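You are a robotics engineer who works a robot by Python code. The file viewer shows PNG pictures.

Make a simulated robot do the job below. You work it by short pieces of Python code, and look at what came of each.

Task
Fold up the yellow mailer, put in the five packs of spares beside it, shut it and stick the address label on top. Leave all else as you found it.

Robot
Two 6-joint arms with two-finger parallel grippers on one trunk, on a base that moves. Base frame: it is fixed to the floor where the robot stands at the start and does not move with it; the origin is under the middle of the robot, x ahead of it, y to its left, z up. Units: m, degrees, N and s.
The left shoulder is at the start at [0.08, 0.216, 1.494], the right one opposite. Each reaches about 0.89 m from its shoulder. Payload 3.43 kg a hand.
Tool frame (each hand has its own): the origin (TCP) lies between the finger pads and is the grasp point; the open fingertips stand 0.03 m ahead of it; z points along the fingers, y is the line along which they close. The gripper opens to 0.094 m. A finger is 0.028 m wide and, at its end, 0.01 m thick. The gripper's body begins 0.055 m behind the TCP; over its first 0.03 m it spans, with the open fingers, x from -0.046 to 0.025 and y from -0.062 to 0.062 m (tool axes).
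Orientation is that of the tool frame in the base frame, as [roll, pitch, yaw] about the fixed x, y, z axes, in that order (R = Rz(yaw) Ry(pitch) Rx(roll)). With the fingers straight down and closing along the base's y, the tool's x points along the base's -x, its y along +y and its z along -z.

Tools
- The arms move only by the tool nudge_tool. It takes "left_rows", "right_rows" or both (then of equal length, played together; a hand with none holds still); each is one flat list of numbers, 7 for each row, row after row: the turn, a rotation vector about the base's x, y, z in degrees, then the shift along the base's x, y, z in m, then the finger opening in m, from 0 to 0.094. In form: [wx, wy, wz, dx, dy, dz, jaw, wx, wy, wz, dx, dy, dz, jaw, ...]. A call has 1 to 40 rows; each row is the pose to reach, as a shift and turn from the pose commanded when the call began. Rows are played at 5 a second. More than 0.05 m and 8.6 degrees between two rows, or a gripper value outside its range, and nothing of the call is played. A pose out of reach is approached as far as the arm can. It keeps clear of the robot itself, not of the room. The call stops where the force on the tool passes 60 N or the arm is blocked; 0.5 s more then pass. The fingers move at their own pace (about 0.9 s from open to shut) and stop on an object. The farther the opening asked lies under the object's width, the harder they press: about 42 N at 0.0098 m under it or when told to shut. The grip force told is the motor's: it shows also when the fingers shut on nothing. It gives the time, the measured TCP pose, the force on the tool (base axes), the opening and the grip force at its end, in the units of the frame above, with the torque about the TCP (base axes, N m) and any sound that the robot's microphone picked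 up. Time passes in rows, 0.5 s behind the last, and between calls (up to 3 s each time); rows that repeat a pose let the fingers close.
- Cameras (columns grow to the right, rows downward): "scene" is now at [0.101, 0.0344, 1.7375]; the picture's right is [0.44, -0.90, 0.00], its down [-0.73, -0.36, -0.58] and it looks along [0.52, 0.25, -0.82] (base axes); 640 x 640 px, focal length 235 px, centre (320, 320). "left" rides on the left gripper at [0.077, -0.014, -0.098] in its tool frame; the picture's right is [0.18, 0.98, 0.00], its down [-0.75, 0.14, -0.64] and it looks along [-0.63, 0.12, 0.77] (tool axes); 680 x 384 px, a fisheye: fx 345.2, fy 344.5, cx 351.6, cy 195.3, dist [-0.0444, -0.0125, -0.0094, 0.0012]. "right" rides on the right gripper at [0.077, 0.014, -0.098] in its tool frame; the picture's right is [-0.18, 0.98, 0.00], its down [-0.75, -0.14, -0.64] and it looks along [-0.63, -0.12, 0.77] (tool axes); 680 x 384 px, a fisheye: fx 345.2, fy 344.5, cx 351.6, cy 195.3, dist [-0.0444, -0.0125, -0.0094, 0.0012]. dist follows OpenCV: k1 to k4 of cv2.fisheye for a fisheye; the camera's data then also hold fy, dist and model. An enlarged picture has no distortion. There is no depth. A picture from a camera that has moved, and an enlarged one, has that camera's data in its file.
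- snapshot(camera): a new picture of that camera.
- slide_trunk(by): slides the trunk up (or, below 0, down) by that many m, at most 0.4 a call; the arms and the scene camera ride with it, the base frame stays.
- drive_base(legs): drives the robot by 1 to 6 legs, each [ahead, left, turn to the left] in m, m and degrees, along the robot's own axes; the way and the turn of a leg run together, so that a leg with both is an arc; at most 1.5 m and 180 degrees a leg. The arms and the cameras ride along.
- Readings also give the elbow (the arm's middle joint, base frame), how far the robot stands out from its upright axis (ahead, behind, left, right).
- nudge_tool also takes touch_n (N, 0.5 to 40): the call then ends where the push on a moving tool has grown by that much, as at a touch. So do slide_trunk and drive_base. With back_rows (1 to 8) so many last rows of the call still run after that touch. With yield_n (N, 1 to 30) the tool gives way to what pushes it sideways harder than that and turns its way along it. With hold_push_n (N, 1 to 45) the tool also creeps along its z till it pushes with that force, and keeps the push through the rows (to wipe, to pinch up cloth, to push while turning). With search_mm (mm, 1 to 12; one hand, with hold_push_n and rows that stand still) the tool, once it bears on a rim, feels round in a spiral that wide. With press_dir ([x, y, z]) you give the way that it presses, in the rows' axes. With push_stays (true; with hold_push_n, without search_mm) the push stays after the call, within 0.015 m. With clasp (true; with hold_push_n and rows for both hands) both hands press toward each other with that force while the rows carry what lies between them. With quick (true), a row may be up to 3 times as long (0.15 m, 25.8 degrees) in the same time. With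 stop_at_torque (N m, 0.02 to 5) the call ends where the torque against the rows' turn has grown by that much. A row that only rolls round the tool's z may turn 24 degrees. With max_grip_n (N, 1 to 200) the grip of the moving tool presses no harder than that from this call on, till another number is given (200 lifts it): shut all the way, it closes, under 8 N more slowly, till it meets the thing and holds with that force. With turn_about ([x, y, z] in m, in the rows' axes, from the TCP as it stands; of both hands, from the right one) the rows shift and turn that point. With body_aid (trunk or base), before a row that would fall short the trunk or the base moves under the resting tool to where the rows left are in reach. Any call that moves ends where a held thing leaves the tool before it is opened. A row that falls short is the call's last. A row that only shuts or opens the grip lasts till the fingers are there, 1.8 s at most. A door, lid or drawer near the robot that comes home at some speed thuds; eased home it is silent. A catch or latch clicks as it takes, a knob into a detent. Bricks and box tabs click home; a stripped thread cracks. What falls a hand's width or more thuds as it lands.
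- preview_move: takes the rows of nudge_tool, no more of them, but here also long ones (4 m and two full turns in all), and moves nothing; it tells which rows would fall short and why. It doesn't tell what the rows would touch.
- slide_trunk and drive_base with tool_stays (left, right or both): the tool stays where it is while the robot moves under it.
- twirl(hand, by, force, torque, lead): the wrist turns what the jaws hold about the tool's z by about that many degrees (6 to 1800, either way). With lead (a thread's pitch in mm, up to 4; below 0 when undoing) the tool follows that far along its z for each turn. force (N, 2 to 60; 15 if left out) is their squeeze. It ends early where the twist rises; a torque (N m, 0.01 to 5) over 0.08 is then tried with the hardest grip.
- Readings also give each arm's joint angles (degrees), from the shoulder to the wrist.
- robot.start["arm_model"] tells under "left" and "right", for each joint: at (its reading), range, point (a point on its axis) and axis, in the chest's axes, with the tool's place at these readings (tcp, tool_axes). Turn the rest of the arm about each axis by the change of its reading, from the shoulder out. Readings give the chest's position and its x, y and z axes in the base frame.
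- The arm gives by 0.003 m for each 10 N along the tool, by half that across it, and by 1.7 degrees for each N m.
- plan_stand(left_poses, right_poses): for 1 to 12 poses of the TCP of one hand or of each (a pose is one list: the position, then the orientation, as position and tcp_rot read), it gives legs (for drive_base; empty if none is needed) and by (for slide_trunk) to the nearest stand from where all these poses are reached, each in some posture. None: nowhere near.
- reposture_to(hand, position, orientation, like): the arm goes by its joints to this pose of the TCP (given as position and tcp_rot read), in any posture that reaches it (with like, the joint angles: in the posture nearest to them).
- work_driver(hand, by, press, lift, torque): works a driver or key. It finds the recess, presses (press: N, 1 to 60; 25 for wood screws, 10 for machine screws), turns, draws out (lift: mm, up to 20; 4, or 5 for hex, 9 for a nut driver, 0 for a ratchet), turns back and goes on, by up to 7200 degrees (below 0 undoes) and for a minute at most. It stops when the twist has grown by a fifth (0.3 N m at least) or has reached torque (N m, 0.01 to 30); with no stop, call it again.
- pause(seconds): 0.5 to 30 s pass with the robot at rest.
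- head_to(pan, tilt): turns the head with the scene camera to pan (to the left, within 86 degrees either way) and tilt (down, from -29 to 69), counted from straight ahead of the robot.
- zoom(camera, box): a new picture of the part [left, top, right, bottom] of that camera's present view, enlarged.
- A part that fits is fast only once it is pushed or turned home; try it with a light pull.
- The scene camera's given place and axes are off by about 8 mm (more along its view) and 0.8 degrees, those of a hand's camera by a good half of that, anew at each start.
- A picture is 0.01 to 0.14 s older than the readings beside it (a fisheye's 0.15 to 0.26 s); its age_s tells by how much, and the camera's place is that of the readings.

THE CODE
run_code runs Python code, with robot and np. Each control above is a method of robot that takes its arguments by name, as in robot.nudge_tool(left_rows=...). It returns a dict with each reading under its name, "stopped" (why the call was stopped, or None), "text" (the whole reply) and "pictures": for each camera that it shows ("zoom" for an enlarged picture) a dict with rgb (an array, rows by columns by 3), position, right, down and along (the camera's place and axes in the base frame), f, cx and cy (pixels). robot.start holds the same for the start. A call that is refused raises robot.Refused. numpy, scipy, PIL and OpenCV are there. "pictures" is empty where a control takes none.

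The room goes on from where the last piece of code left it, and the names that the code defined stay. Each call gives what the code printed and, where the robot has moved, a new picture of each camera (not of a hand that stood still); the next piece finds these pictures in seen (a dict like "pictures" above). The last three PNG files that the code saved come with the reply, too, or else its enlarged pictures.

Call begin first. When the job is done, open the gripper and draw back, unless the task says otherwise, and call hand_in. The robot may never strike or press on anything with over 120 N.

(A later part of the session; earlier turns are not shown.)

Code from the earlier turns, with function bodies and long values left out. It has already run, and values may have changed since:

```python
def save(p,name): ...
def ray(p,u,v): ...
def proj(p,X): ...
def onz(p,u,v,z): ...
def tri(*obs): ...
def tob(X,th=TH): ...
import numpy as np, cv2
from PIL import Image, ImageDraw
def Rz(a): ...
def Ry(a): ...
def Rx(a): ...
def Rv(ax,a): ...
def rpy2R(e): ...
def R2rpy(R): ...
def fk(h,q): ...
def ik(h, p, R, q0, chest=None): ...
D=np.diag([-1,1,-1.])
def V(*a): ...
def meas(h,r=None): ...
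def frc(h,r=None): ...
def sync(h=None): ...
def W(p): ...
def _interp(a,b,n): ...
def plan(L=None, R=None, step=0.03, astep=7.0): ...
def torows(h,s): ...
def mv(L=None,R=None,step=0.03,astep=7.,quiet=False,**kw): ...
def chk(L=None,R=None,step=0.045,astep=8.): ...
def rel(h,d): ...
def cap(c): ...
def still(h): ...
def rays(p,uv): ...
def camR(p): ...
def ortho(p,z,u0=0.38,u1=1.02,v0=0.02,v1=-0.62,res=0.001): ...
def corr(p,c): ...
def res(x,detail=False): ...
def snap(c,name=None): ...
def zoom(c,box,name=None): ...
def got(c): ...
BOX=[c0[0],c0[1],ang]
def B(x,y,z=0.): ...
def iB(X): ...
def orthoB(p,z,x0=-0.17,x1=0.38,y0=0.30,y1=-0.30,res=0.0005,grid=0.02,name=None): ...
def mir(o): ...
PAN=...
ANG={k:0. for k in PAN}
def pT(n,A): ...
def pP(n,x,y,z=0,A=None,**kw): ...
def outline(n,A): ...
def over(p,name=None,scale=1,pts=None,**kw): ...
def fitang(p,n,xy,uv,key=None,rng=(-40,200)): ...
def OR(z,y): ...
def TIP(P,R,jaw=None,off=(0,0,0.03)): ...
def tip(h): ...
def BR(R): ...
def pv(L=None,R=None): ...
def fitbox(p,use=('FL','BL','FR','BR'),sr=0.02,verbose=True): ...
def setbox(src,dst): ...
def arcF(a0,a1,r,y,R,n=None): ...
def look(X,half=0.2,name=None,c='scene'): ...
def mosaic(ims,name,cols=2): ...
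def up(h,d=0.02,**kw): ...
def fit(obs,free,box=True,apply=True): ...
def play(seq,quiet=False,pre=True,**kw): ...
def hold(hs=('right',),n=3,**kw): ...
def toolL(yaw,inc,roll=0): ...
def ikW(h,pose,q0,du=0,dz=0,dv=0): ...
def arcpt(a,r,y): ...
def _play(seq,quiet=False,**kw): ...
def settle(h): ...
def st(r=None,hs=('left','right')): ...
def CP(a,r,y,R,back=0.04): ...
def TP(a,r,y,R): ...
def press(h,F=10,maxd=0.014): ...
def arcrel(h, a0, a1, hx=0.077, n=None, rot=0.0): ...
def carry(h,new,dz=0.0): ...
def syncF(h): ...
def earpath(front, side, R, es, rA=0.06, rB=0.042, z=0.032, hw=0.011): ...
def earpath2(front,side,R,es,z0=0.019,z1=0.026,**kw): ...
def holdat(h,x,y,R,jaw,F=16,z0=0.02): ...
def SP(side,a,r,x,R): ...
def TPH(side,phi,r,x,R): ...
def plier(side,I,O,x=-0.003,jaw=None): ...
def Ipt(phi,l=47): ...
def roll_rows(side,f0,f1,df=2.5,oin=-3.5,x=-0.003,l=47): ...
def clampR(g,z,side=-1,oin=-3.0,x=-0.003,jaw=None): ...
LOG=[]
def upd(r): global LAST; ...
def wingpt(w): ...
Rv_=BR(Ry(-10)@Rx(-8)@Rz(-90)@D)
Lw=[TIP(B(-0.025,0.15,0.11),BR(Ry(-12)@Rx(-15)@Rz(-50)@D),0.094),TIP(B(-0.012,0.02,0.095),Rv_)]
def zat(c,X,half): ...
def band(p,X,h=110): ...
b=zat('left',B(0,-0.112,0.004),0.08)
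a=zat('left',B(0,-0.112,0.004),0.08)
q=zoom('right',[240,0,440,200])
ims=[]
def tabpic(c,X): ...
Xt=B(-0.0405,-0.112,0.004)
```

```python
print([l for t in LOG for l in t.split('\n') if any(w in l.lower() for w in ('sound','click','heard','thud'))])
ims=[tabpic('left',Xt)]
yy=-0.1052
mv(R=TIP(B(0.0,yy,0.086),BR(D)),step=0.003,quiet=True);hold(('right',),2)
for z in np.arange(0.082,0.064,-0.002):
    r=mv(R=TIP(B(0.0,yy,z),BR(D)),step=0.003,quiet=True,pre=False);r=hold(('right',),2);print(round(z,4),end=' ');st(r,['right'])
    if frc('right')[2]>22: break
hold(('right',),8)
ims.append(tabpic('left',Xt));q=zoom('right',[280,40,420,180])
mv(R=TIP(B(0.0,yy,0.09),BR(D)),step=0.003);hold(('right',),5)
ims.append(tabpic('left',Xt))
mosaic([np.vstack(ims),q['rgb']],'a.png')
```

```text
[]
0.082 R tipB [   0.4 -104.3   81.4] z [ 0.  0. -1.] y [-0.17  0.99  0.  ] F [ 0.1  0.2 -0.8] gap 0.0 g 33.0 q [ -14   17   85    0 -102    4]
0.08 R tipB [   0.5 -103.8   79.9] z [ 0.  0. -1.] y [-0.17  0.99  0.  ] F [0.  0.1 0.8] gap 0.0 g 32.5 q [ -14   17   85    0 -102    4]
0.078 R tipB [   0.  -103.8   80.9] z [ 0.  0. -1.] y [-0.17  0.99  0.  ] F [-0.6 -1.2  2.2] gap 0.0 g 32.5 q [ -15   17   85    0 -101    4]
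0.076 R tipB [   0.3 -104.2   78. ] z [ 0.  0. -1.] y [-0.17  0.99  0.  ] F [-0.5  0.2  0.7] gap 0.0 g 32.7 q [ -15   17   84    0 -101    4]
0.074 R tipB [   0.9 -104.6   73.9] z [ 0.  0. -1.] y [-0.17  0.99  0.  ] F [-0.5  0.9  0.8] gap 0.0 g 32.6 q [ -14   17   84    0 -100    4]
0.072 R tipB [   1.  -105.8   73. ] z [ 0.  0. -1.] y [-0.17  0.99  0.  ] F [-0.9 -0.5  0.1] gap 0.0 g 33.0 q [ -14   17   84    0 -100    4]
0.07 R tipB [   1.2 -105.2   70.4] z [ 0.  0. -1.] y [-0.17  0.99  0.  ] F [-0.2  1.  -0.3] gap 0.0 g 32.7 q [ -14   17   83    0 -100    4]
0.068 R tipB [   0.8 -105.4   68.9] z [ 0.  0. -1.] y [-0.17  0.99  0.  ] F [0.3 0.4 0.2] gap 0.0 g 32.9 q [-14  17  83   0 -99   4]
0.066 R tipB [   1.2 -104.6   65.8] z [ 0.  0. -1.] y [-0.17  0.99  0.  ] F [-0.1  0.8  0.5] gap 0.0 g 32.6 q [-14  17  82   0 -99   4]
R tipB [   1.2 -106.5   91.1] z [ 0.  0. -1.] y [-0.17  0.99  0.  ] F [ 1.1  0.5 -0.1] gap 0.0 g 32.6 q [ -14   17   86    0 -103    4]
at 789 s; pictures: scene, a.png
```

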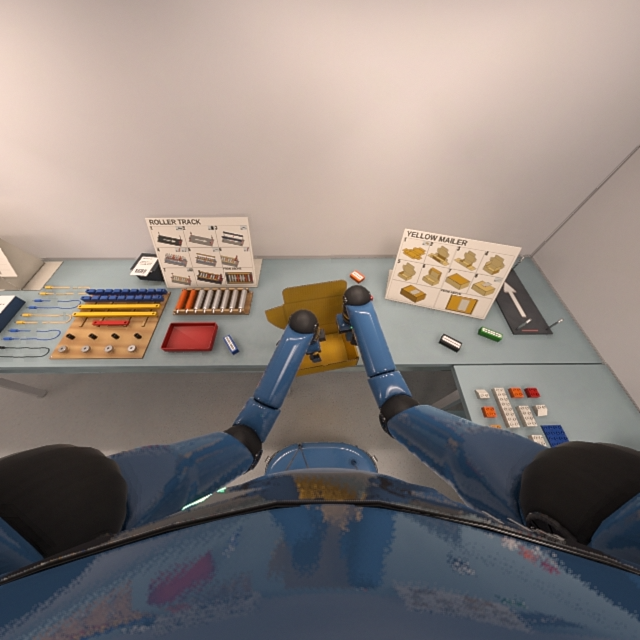

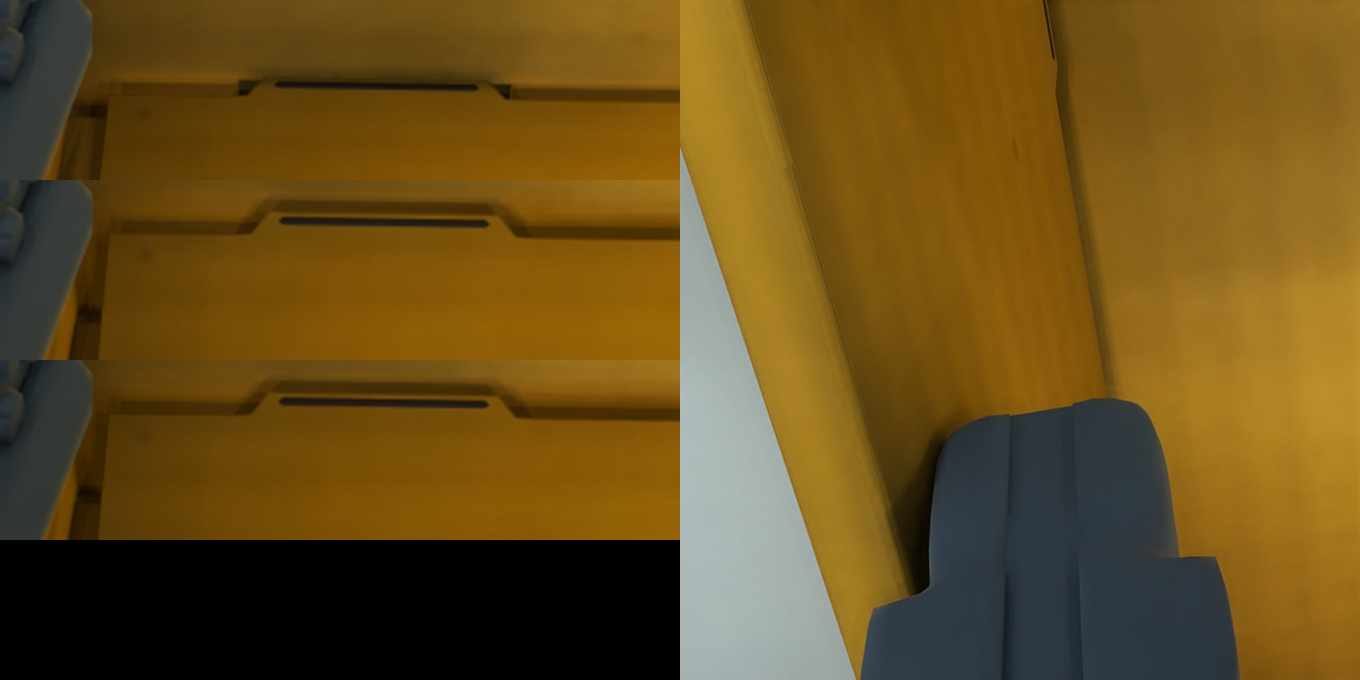

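```python
import inspect
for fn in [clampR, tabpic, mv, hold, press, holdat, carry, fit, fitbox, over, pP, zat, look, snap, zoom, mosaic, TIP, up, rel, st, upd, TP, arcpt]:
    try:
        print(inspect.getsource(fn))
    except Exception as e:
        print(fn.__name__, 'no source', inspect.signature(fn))
st()
print(BOX, ANG)
ps=snap('scene'); pl=snap('left'); pr=snap('right')
mosaic([ps['rgb']],'a.png',1)
mosaic([pl['rgb'],pr['rgb']],'b.png',1)
```

```text
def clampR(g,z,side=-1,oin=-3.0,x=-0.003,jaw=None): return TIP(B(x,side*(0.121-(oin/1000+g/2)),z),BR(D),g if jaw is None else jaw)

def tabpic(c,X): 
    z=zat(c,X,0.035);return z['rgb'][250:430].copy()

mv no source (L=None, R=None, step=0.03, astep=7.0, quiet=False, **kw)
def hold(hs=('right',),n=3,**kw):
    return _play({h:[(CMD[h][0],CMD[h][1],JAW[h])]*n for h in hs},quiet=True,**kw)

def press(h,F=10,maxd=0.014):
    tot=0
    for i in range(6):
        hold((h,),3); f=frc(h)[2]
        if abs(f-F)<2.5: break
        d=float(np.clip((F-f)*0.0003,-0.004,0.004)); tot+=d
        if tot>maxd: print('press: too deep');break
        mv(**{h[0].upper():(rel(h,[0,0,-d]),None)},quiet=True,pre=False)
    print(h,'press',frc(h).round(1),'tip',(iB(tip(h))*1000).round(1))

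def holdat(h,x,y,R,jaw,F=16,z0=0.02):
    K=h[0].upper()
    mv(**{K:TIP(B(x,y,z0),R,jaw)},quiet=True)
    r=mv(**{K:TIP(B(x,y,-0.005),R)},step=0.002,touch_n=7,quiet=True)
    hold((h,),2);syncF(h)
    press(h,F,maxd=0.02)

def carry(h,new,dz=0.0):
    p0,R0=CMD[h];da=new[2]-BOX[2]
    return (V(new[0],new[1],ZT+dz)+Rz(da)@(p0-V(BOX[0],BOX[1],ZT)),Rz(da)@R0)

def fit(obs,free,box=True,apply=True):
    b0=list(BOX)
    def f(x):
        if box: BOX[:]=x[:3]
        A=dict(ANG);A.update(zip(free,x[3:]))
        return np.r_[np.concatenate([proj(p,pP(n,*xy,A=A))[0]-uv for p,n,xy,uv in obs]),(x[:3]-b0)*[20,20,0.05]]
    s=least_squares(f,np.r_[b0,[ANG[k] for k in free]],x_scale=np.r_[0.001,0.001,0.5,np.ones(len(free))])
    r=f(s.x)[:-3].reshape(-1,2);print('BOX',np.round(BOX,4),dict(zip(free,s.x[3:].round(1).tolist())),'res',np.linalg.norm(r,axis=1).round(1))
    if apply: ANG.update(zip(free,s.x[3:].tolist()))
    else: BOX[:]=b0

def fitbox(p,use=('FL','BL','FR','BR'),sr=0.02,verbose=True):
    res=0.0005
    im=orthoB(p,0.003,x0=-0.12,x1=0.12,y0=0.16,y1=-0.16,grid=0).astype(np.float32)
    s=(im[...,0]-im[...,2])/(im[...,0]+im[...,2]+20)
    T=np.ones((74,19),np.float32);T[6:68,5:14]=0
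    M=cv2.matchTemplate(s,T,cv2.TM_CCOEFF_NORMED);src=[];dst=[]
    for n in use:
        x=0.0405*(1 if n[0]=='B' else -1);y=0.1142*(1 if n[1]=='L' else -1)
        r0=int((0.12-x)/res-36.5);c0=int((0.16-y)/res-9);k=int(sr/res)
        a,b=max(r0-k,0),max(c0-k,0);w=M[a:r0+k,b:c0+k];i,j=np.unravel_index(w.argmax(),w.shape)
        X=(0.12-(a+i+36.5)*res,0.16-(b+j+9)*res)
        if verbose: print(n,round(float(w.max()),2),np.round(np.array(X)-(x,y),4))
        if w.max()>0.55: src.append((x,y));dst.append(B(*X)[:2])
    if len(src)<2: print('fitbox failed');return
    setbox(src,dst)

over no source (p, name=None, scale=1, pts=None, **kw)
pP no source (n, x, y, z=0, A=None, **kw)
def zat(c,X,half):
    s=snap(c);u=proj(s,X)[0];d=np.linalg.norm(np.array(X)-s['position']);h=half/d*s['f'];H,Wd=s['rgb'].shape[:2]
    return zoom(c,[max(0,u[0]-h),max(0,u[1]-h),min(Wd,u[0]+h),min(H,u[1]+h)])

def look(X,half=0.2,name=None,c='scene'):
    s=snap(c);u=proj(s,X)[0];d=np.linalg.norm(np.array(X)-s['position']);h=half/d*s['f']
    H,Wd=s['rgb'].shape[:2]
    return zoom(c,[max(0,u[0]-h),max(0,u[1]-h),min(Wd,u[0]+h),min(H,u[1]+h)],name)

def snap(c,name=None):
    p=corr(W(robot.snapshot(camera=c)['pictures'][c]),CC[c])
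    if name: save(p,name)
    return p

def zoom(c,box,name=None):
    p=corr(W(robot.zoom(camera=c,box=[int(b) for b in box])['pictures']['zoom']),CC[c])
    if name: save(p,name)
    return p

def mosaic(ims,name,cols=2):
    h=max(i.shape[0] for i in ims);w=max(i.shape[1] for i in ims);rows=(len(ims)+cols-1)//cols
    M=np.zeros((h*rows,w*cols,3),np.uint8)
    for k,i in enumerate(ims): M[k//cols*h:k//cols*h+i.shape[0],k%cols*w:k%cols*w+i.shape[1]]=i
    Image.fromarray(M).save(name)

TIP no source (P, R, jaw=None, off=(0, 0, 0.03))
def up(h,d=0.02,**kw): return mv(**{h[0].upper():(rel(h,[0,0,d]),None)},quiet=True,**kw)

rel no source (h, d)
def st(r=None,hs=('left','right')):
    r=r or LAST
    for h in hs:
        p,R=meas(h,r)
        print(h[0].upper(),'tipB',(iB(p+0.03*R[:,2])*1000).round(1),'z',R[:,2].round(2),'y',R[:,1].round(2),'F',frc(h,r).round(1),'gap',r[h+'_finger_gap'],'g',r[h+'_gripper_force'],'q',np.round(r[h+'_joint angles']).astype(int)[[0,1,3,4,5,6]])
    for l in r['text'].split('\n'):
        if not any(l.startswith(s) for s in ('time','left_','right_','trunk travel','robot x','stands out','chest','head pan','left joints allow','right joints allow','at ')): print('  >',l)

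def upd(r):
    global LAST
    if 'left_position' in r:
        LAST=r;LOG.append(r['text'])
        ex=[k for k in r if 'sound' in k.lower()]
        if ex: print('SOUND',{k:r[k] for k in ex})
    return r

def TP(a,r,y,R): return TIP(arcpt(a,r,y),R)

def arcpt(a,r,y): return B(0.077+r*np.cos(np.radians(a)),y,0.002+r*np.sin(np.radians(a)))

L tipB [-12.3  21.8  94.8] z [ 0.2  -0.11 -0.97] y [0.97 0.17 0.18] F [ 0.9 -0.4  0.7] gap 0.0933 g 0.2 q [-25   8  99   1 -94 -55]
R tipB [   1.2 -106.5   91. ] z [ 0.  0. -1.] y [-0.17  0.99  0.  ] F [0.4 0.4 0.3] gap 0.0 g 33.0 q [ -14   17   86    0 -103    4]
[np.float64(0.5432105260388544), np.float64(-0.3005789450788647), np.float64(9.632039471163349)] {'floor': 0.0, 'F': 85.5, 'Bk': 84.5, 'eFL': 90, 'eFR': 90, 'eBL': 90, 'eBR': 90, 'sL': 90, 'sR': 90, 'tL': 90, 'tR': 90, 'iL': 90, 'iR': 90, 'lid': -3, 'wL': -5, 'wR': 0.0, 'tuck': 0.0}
at 789 s; pictures: a.png, b.png
```

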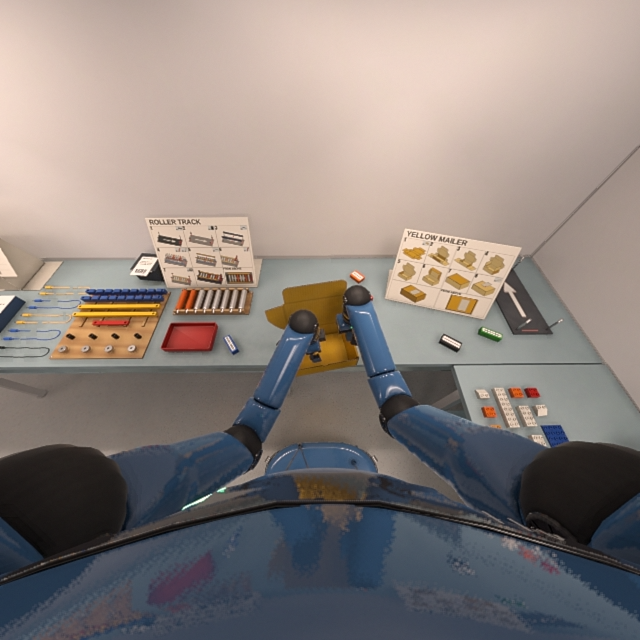

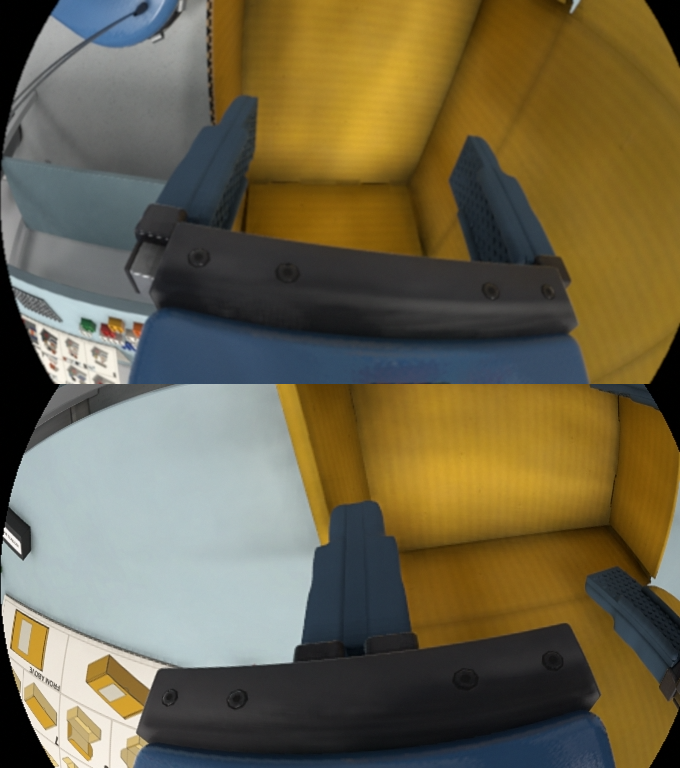

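```python
z1=zat('left',B(0,-0.112,0.004),0.09)
z2=zat('right',B(0,-0.112,0.03),0.09)
z3=zat('right',B(0,0.112,0.02),0.09)
z4=look(B(0,0,0.05),0.2)
mosaic([z1['rgb'],z2['rgb'],z3['rgb'],z4['rgb']],'a.png',2)
print(z1['rgb'].shape)
```

```text
(680, 680, 3)
at 789 s; pictures: a.png
```

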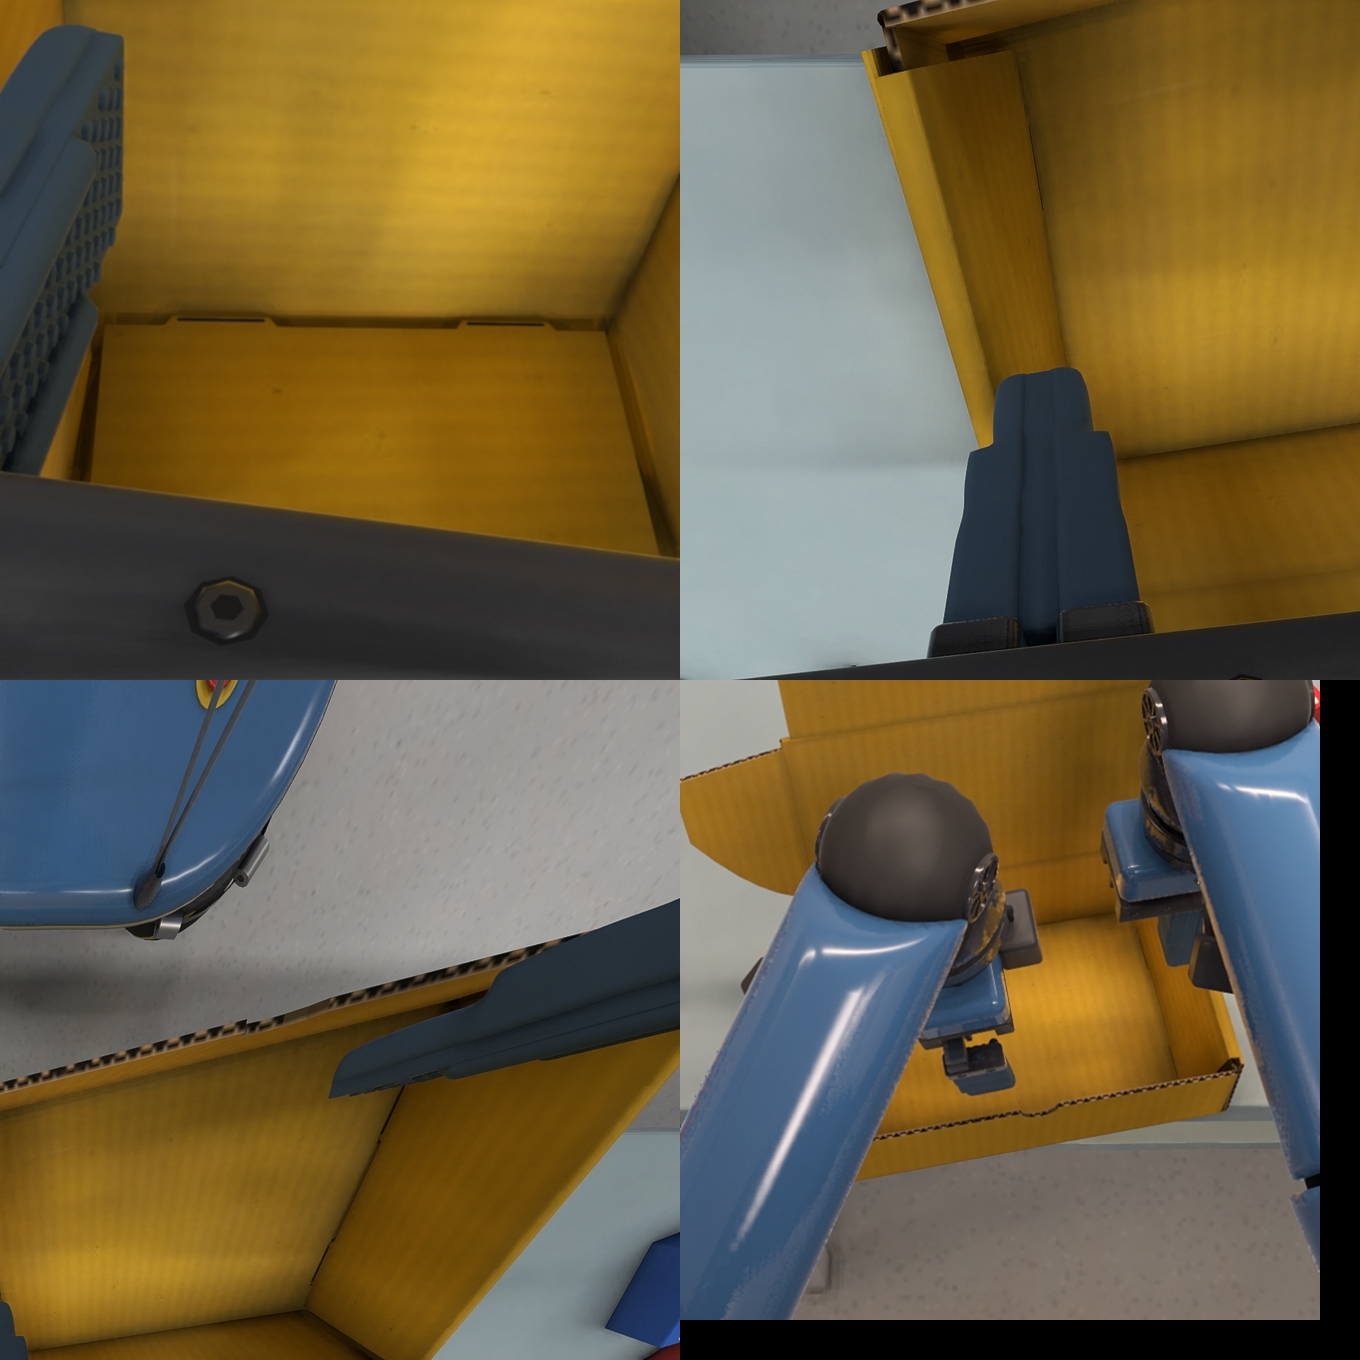

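```python
import dis
over(z1,'o1.png'); over(z2,'o2.png'); over(z3,'o3.png'); over(z4,'o4.png')
mosaic([np.array(Image.open(f'o{i}.png').convert('RGB')) for i in (1,2,3,4)],'a.png',2)
import os
for i in (1,2,3,4): os.remove(f'o{i}.png')
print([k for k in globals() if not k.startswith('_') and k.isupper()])
```

```text
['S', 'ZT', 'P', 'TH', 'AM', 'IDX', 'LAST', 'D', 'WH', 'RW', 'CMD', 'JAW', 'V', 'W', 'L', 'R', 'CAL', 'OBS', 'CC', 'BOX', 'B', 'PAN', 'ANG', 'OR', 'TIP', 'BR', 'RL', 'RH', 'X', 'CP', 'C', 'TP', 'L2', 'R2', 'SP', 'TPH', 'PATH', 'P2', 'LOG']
at 789 s; pictures: a.png
```

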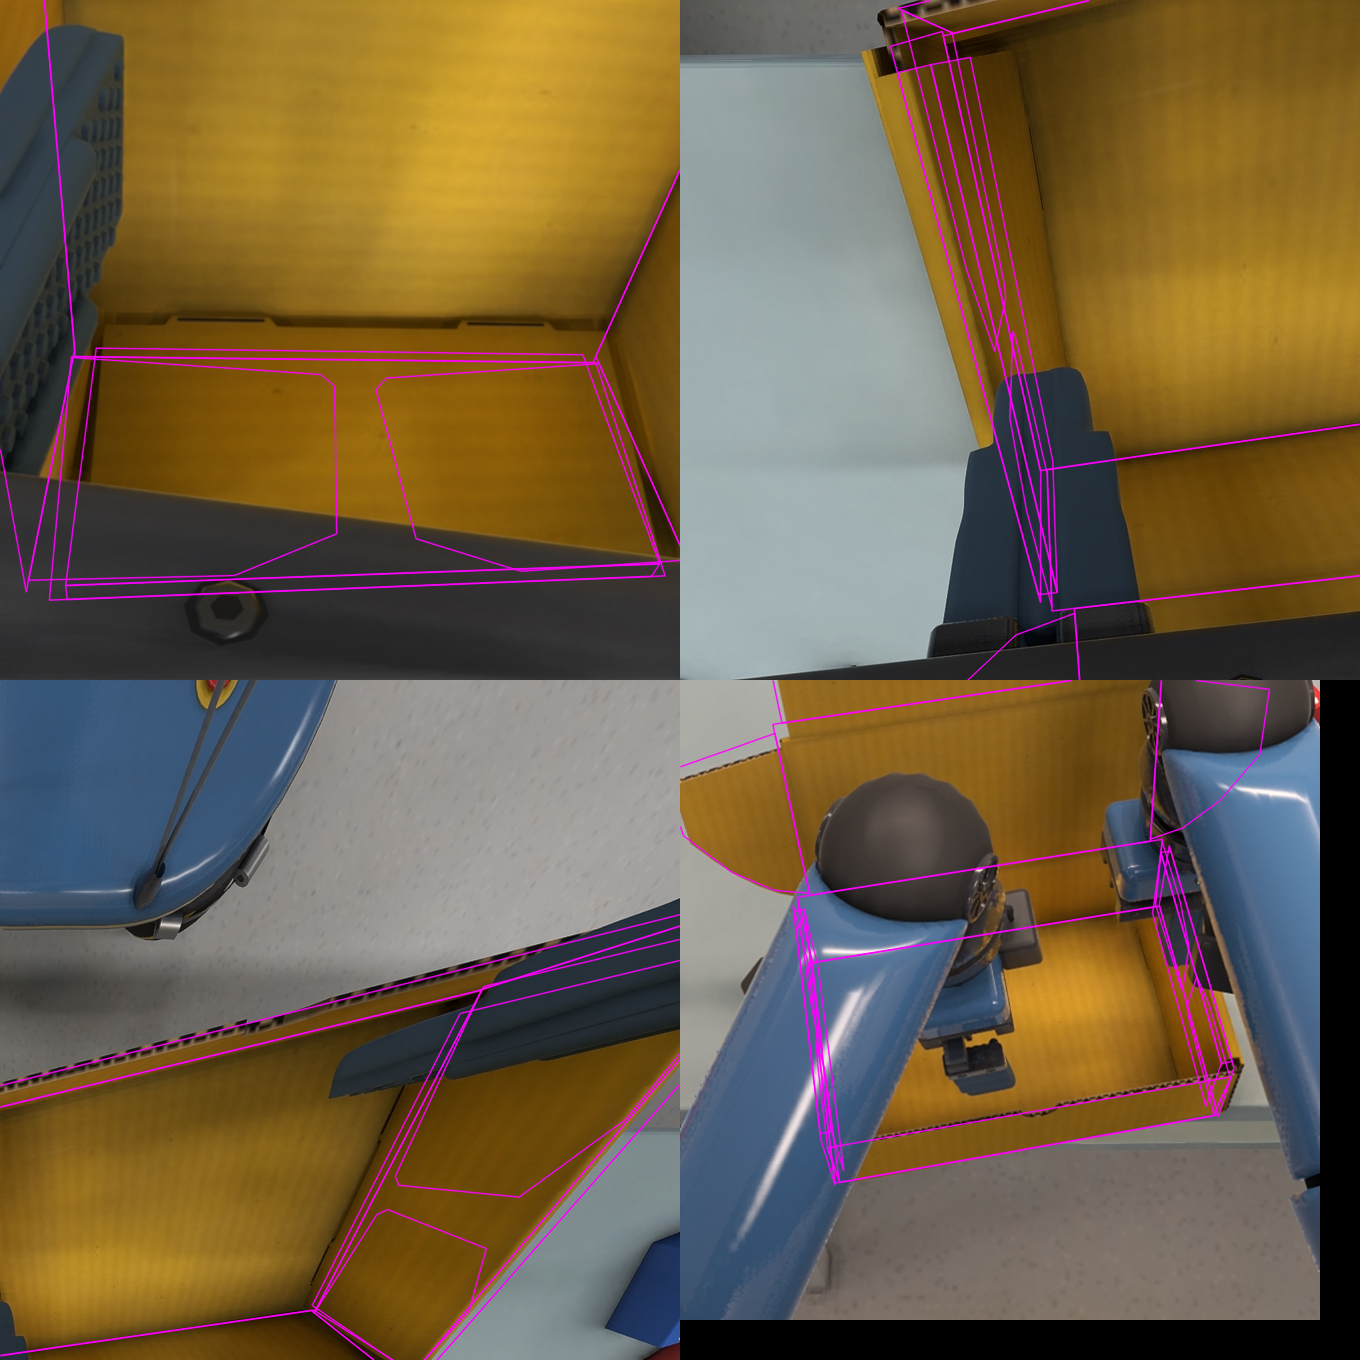

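```python
print(PAN['F'],PAN['lid'],PAN['wL'],PAN['wR'],PAN['tuck'],PAN['Bk'],sep='\n')
print(PAN['iR'],PAN['sR'],PAN['tR'],PAN['eFR'],PAN['eBR'],sep='\n')
b=B(0.001,-0.004,0);BOX[0],BOX[1]=b[0],b[1]
def ov(ps,name='a.png',cols=2,**kw):
    ims=[]
    for p in ps:
        over(p,'_o.png',**kw);ims.append(np.array(Image.open('_o.png').convert('RGB')))
    os.remove('_o.png');mosaic(ims,name,cols)
ov([z1,z2,z3,z4])
```

```text
('floor', (-77, 0), (0, 1, 0), [(-77, -118), (-152, -118), (-152, 118), (-77, 118)])
('Bk', (152, 0), (0, -1, 0), [(152, -110), (302, -110), (302, 110), (152, 110)])
('lid', (0, 110), (1, 0, 0), [(154, 110), (160, 131), (181, 154), (218, 176), (272, 176), (295, 110)])
('lid', (0, -110), (-1, 0, 0), [(154, -110), (160, -131), (181, -154), (218, -176), (272, -176), (295, -110)])
('lid', (302, 0), (0, -1, 0), [(302, -105), (352, -105), (366, -99), (372, -85), (372, 85), (366, 99), (352, 105), (302, 105)])
('floor', (77, 0), (0, -1, 0), [(77, -118), (152, -118), (152, 118), (77, 118)])
('tR', (0, -203), (-1, 0, 0), [(-74, -203), (-71, -276), (71, -276), (74, -203)])
('floor', (0, -121), (-1, 0, 0), [(-78, -121), (-78, -196.5), (78, -196.5), (78, -121)])
('sR', (0, -196.5), (-1, 0, 0), [(-74, -196.5), (-74, -203), (74, -203), (74, -196.5)])
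('F', (0, -118), (-1, 0, 0), [(-80, -118), (-80, -186), (-84, -190), (-133, -190), (-146, -165), (-149, -118)])
('Bk', (0, -118), (-1, 0, 0), [(80, -118), (80, -186), (84, -190), (134, -190), (147, -165), (150, -118)])
at 789 s; pictures: a.png
```

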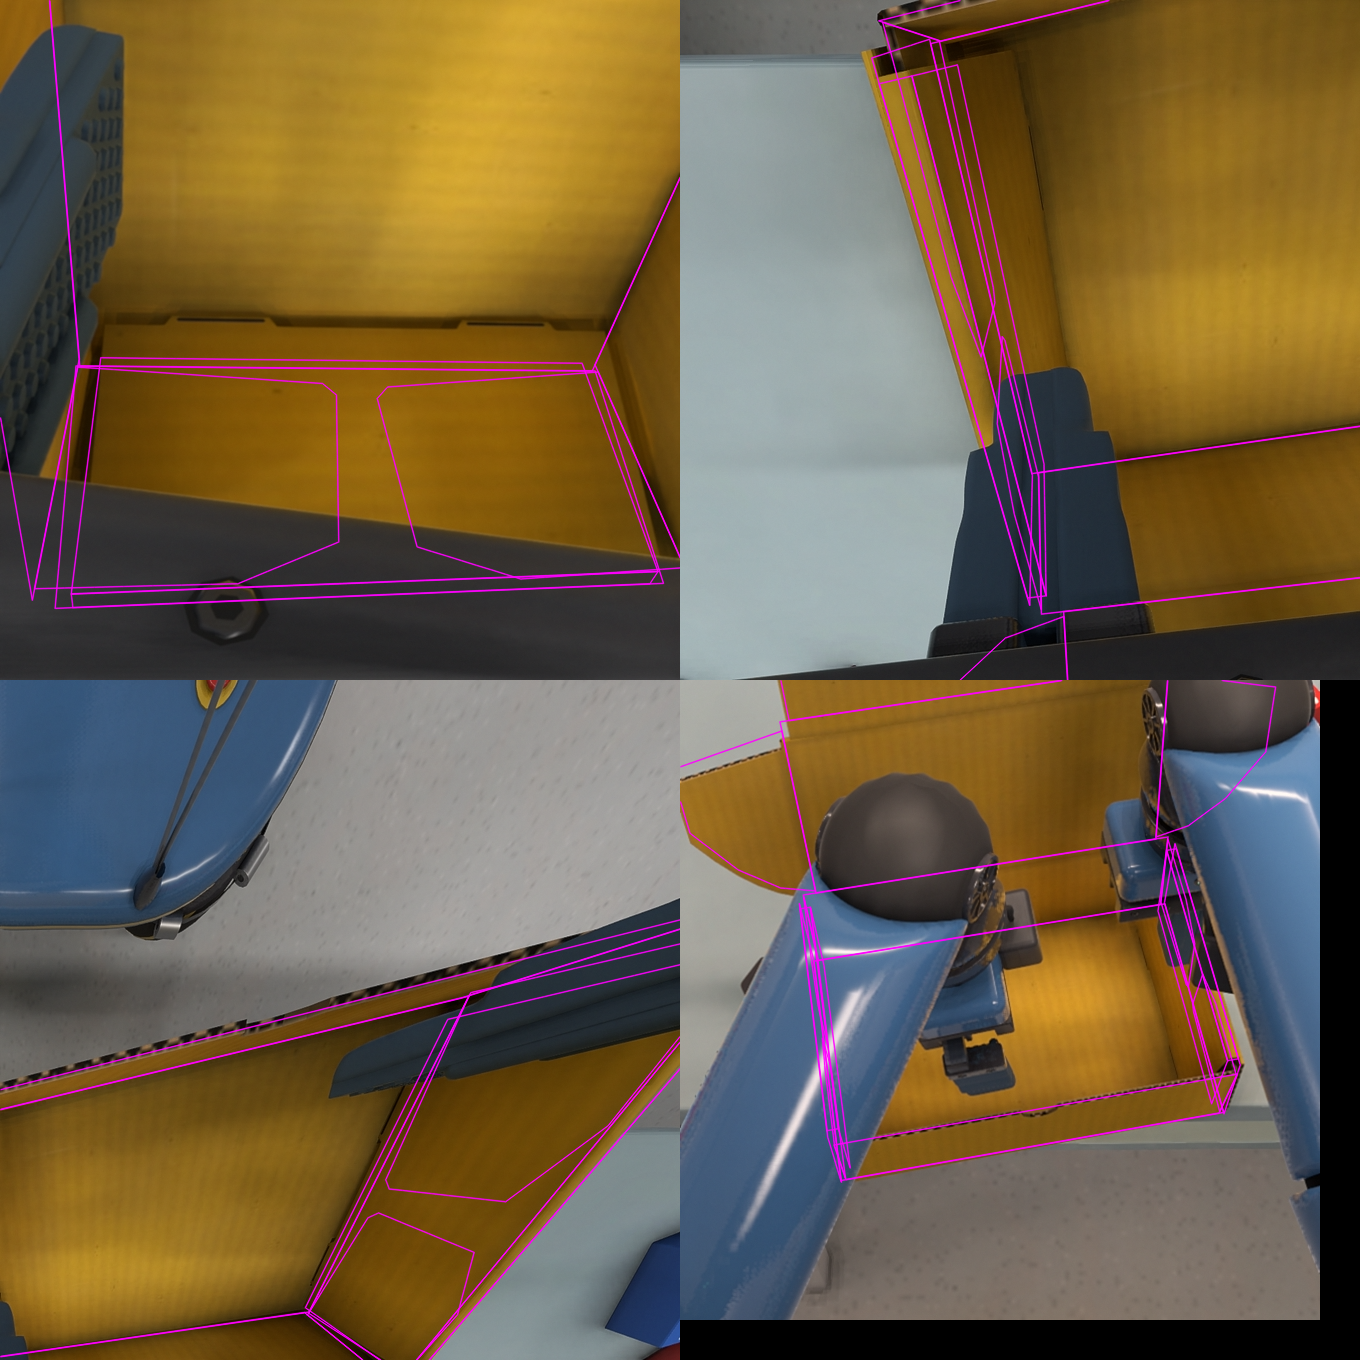

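```python
b=B(0,0.0005,0);BOX[0],BOX[1]=b[0],b[1]
mv(R=clampR(0.06,0.10,oin=-7),quiet=True);hold(('right',),3)
r=mv(R=clampR(0.06,0.012,oin=-7),step=0.006,touch_n=8,quiet=True);st(hs=('right',))
ims=[tabpic('left',B(-0.0405,-0.112,0.004))]
if not r['stopped']:
    for g,j,o in [(0.045,0.045,-4),(0.036,0.036,-3),(0.031,0.029,-3),(0.026,0.022,-3),(0.020,0.013,-3),(0.014,0.0,-3)]:
        mv(R=clampR(g,0.012,oin=o,jaw=j),step=0.002,quiet=True,max_grip_n=200);hold(('right',),3);st(hs=('right',))
        ims.append(tabpic('left',B(-0.0405,-0.112,0.004)))
mosaic(ims,'a.png',2)
```

```text
R tipB [ -3.4 -97.5  13.5] z [ 0.  0. -1.] y [-0.17  0.99  0.  ] F [ 0.1 -0.4  0.3] gap 0.0599 g 0.0 q [-15  17  73   0 -89   5]
R tipB [  -2.1 -103.3   12.2] z [ 0.  0. -1.] y [-0.17  0.99  0.  ] F [-0.  -0.3  0. ] gap 0.0451 g 0.1 q [-14  17  73   0 -89   4]
R tipB [  -1.7 -105.    12.9] z [ 0.  0. -1.] y [-0.17  0.99  0.  ] F [-0.  -0.3  0.4] gap 0.036 g 0.1 q [-14  16  73   0 -89   4]
R tipB [  -2.1 -108.8   13.3] z [ 0.  0. -1.] y [-0.17  0.99  0.  ] F [ 0.1 -0.4  0. ] gap 0.029 g 0.0 q [-14  16  73   0 -90   4]
R tipB [  -2.8 -111.4   14. ] z [ 0.  0. -1.] y [-0.17  0.99  0.  ] F [ 0.2  0.5 -0.8] gap 0.022 g 0.2 q [-14  16  73   0 -90   3]
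R tipB [  -2.6 -114.    13. ] z [ 0.  0. -1.] y [-0.17  0.99  0.  ] F [-0.2  0.7  3.1] gap 0.0142 g 5.6 q [-13  16  73   0 -89   3]
R tipB [  -2.7 -116.4   12. ] z [ 0.01 -0.   -1.  ] y [-0.17  0.99 -0.  ] F [1.3 0.2 2.6] gap 0.013 g 35.3 q [-13  16  73   0 -89   2]
at 804 s; pictures: scene, right, a.png
```

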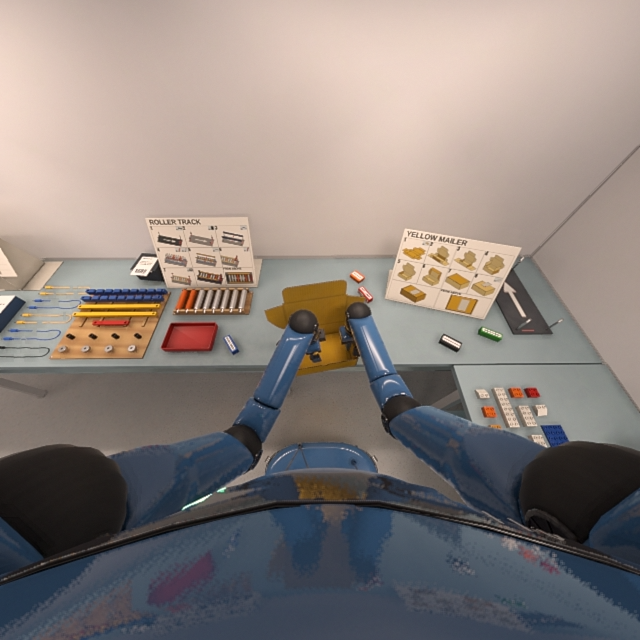

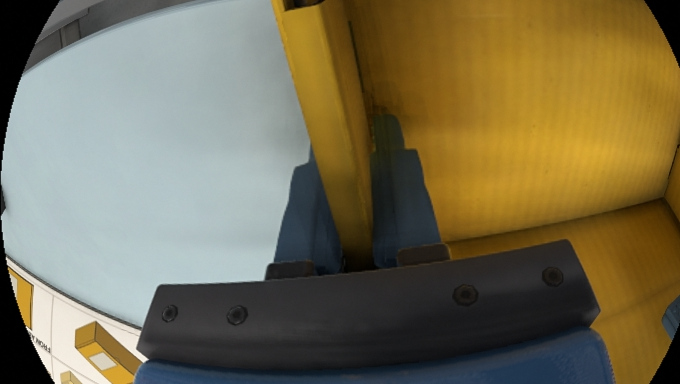

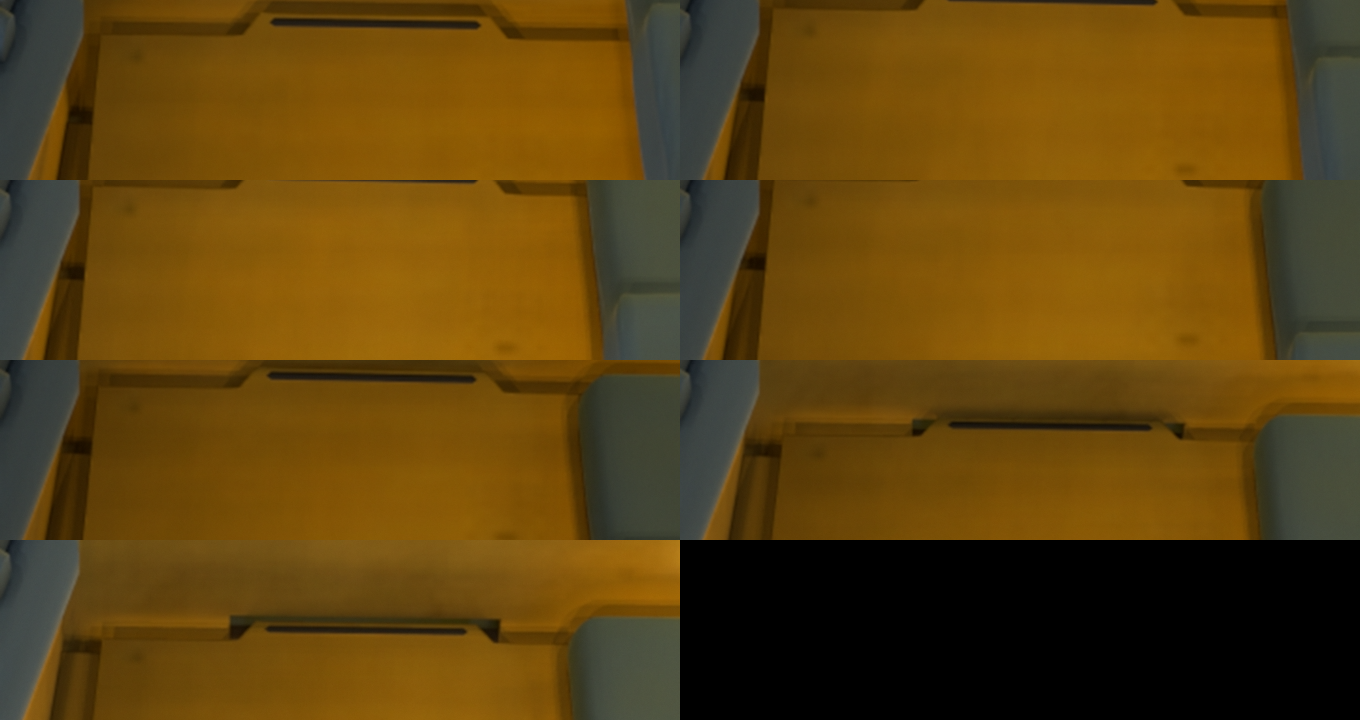

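```python
ims=[]
for i in range(2):
    upd(robot.pause(seconds=30))
hold(('right',),2);st(hs=('right',))
ims+= [tabpic('left',B(-0.0405,-0.112,0.004)),tabpic('left',B(0.0405,-0.112,0.004))]
print([l for t in LOG for l in t.split('\n') if 'sound' in l.lower() or 'heard' in l.lower() or 'click' in l.lower() or 'microph' in l.lower()])
print(LOG[-1])
z=zat('left',B(-0.0405,-0.112,0.004),0.025)
mosaic(ims,'a.png',2);save(z,'b.png')
```

```text
R tipB [  -3. -116.   12.] z [ 0.  0. -1.] y [-0.17  0.99 -0.  ] F [ 0.9 -1.1  4.1] gap 0.013 g 34.9 q [-13  16  73   0 -89   2]
[]
time: 864.5
left_position: [0.59, -0.0263, 0.9227]
left_tcp_rot: [169.8, 7.9, 123.8]
left_wrist_force: [-0.2, -0.8, -0.5]
left_mean force: [-0.27, -0.03, -0.12]
left_moment: [0.0, -0.02, 0.0]
left_finger_gap: 0.0933
left_gripper_force: 0.0
left_joint angles: [-25.1, 7.7, 0.0, 98.6, 0.6, -93.5, -55.4]
left_elbow: [0.2303, -0.0248, 1.0694]
right_position: [0.6868, -0.1364, 0.8405]
right_tcp_rot: [-180.0, 0.2, -144.7]
right_wrist_force: [1.3, -0.6, 4.1]
right_mean force: [-0.32, -0.15, 3.92]
right_moment: [-0.21, 0.22, -0.02]
right_finger_gap: 0.013
right_gripper_force: 34.9
right_joint angles: [-12.7, 16.4, 0.0, 73.2, 0.0, -89.4, 2.4]
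right_elbow: [0.435, -0.3315, 1.0852]
right joints allow a turn about the tool's z of: [170.0, -170.0]
trunk travel left (down, up): [-0.755, 0.085]
robot x, y, heading: [0.1657, -0.2529, 25.1]
stands out: [0.572, 0.362, 0.36, 0.359]
chest position: [0.163, -0.2531, 1.422]
chest axes: [[0.9057, 0.424, 0.0002], [-0.424, 0.9057, -0.0001], [-0.0002, 0.0, 1.0]]
head pan, tilt: [-0.1, 57.9]
at 864 s; pictures: scene, a.png, b.png
```

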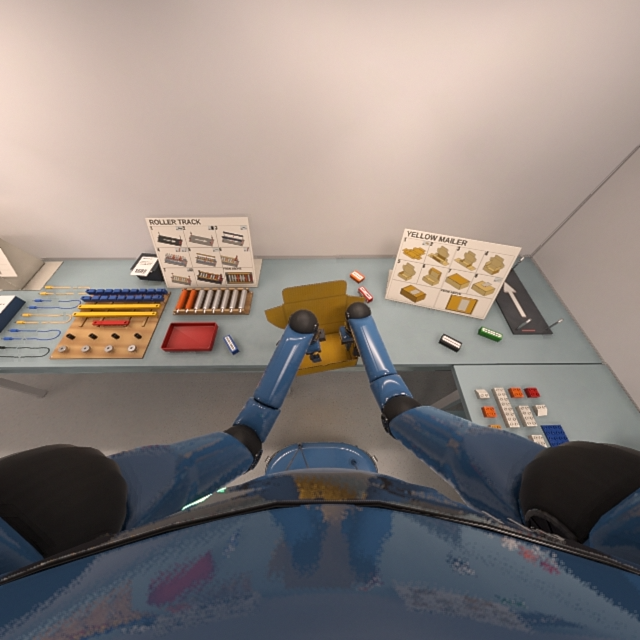

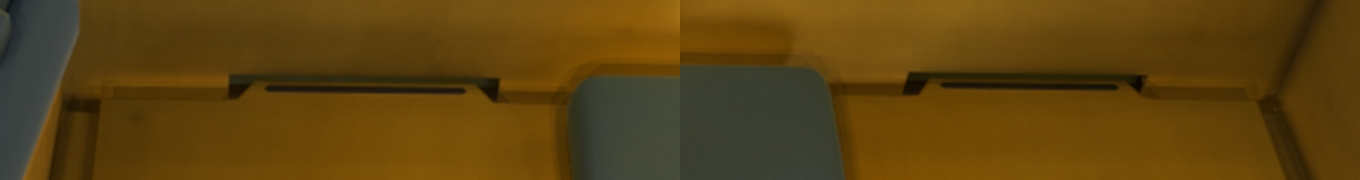

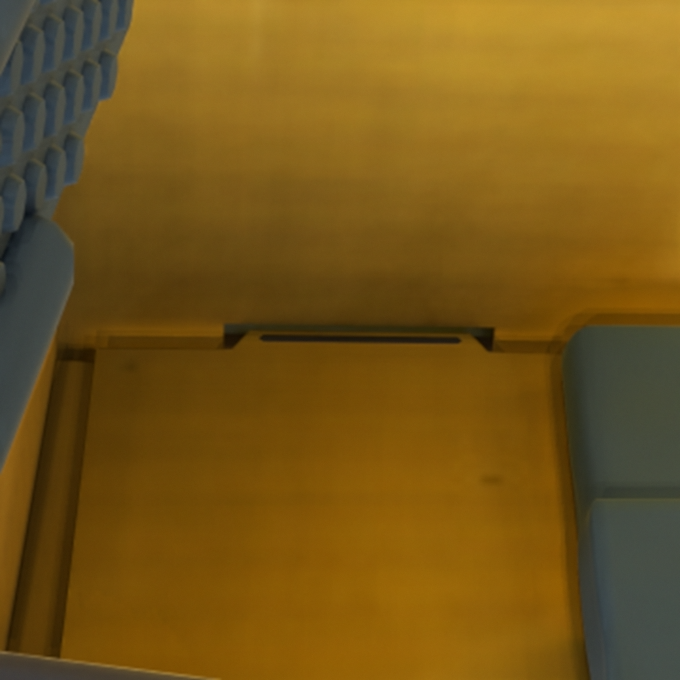

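```python
ims=[]
def tp2(): return [tabpic('left',B(-0.0405,-0.112,0.004)),tabpic('left',B(0.0405,-0.112,0.004))]
for g in (0.017,0.026,0.04):
    mv(R=clampR(g,0.0125,oin=-3-(g-0.0125)*450),step=0.002,quiet=True);hold(('right',),4);st(hs=('right',));ims+=tp2()
mv(R=clampR(0.04,0.11,oin=-3-(0.04-0.0125)*450),step=0.012,quiet=True);st(hs=('right',));ims+=tp2()
upd(robot.pause(seconds=10));ims+=tp2()
mosaic(ims,'a.png',2)
```

```text
R tipB [  -2.1 -117.9   13. ] z [ 0.  0. -1.] y [-0.17  0.98 -0.  ] F [ 0.2 -0.3 -1.1] gap 0.0165 g 0.3 q [-12  16  73   0 -90   2]
R tipB [  -2.6 -117.7   12.5] z [ 0.  0. -1.] y [-0.17  0.98 -0.  ] F [-0.3 -0.1 -0.6] gap 0.0257 g 0.1 q [-12  16  73   0 -90   2]
R tipB [  -2.2 -116.    12.7] z [ 0.  0. -1.] y [-0.17  0.98 -0.  ] F [-0.4  0.2 -0.4] gap 0.0397 g 0.0 q [-13  16  73   0 -90   2]
R tipB [  -4.1 -115.7  110.7] z [ 0.  0. -1.] y [-0.17  0.98 -0.  ] F [ 0.5 -0.  -0.3] gap 0.0397 g 0.0 q [ -13   17   90    0 -107    2]
at 883 s; pictures: scene, right, a.png
```

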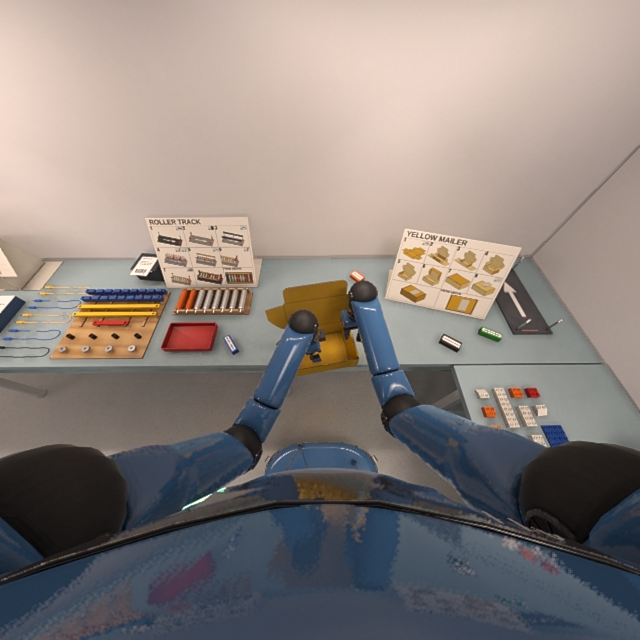

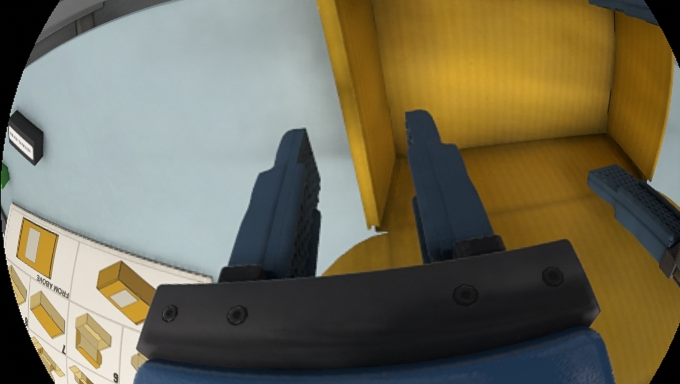

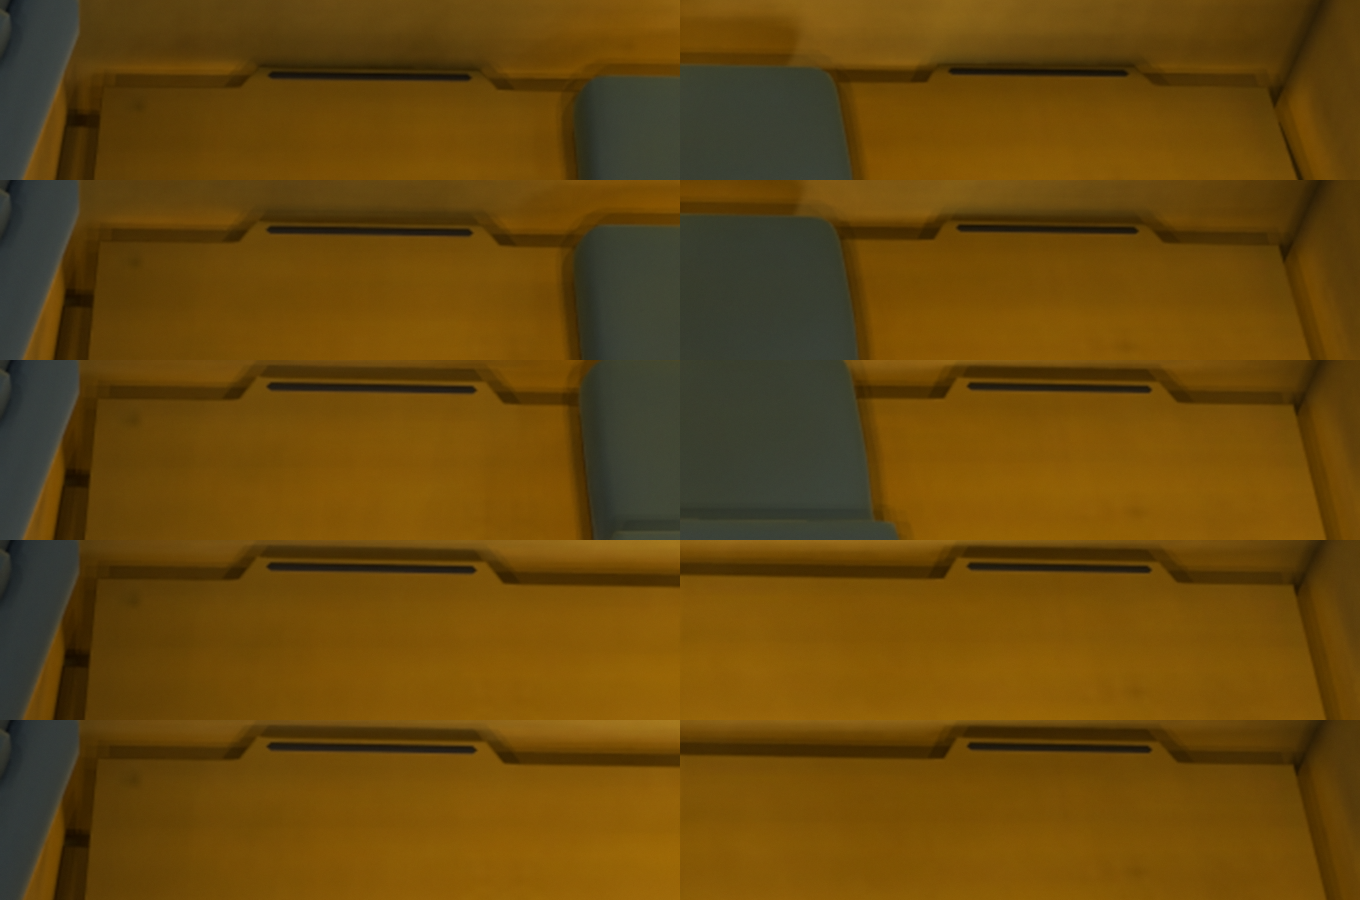

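```python
pL,RLm=meas('left');pR_,RRm=meas('right')
a=look(pL-0.05*RLm[:,2],0.09)
b=look(pR_-0.05*RRm[:,2],0.09)
def drawtool(p,h,pts,col=(255,0,255)):
    P0,R0=meas(h);im=p['rgb'].copy()
    for q in pts:
        u=proj(p,P0+R0@np.array(q))[0];cv2.circle(im,(int(u[0]),int(u[1])),3,col,-1)
    return im
pts=[(x,y,z) for x in (-0.046,0.025) for y in (-0.05,0.05) for z in (-0.055,)]+[(0,0,0.03)]
mosaic([drawtool(a,'left',pts),drawtool(b,'right',pts)],'a.png',2)
print(robot.start['arm_model']['right'])
```

```text
{'at': [14.32, 27.82, 0.0, 81.43, 0.0, -109.25, -14.32], 'range': [[-107.0, 107.0], [-66.0, 124.0], [0.0, 0.0], [2.0, 147.0], [-164.0, 164.0], [-115.0, 115.0], [-172.0, 172.0]], 'point': [[0.0797, -0.2158, 0.1021], [0.0797, -0.2158, 0.0002], [0.1289, -0.2283, -0.0959], [0.2754, -0.2657, -0.303], [0.3801, -0.2924, -0.3044], [0.5776, -0.3429, -0.2332], [0.5777, -0.3429, -0.3032]], 'axis': [[0.0002, 0.0001, -1.0], [-0.2474, -0.9689, -0.0001], [0.0, 0.0, 0.0], [-0.2474, -0.9689, -0.0001], [0.9147, -0.2336, 0.3299], [-0.2474, -0.9689, -0.0001], [0.0002, 0.0, -1.0]], 'slides': [False, False, False, False, False, False, False], 'tcp': [0.5777, -0.3429, -0.4382], 'tool_axes': [[-1.0, 0.0001, -0.0002], [0.0001, 1.0, 0.0], [0.0002, 0.0, -1.0]]}
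at 883 s; pictures: a.png
```

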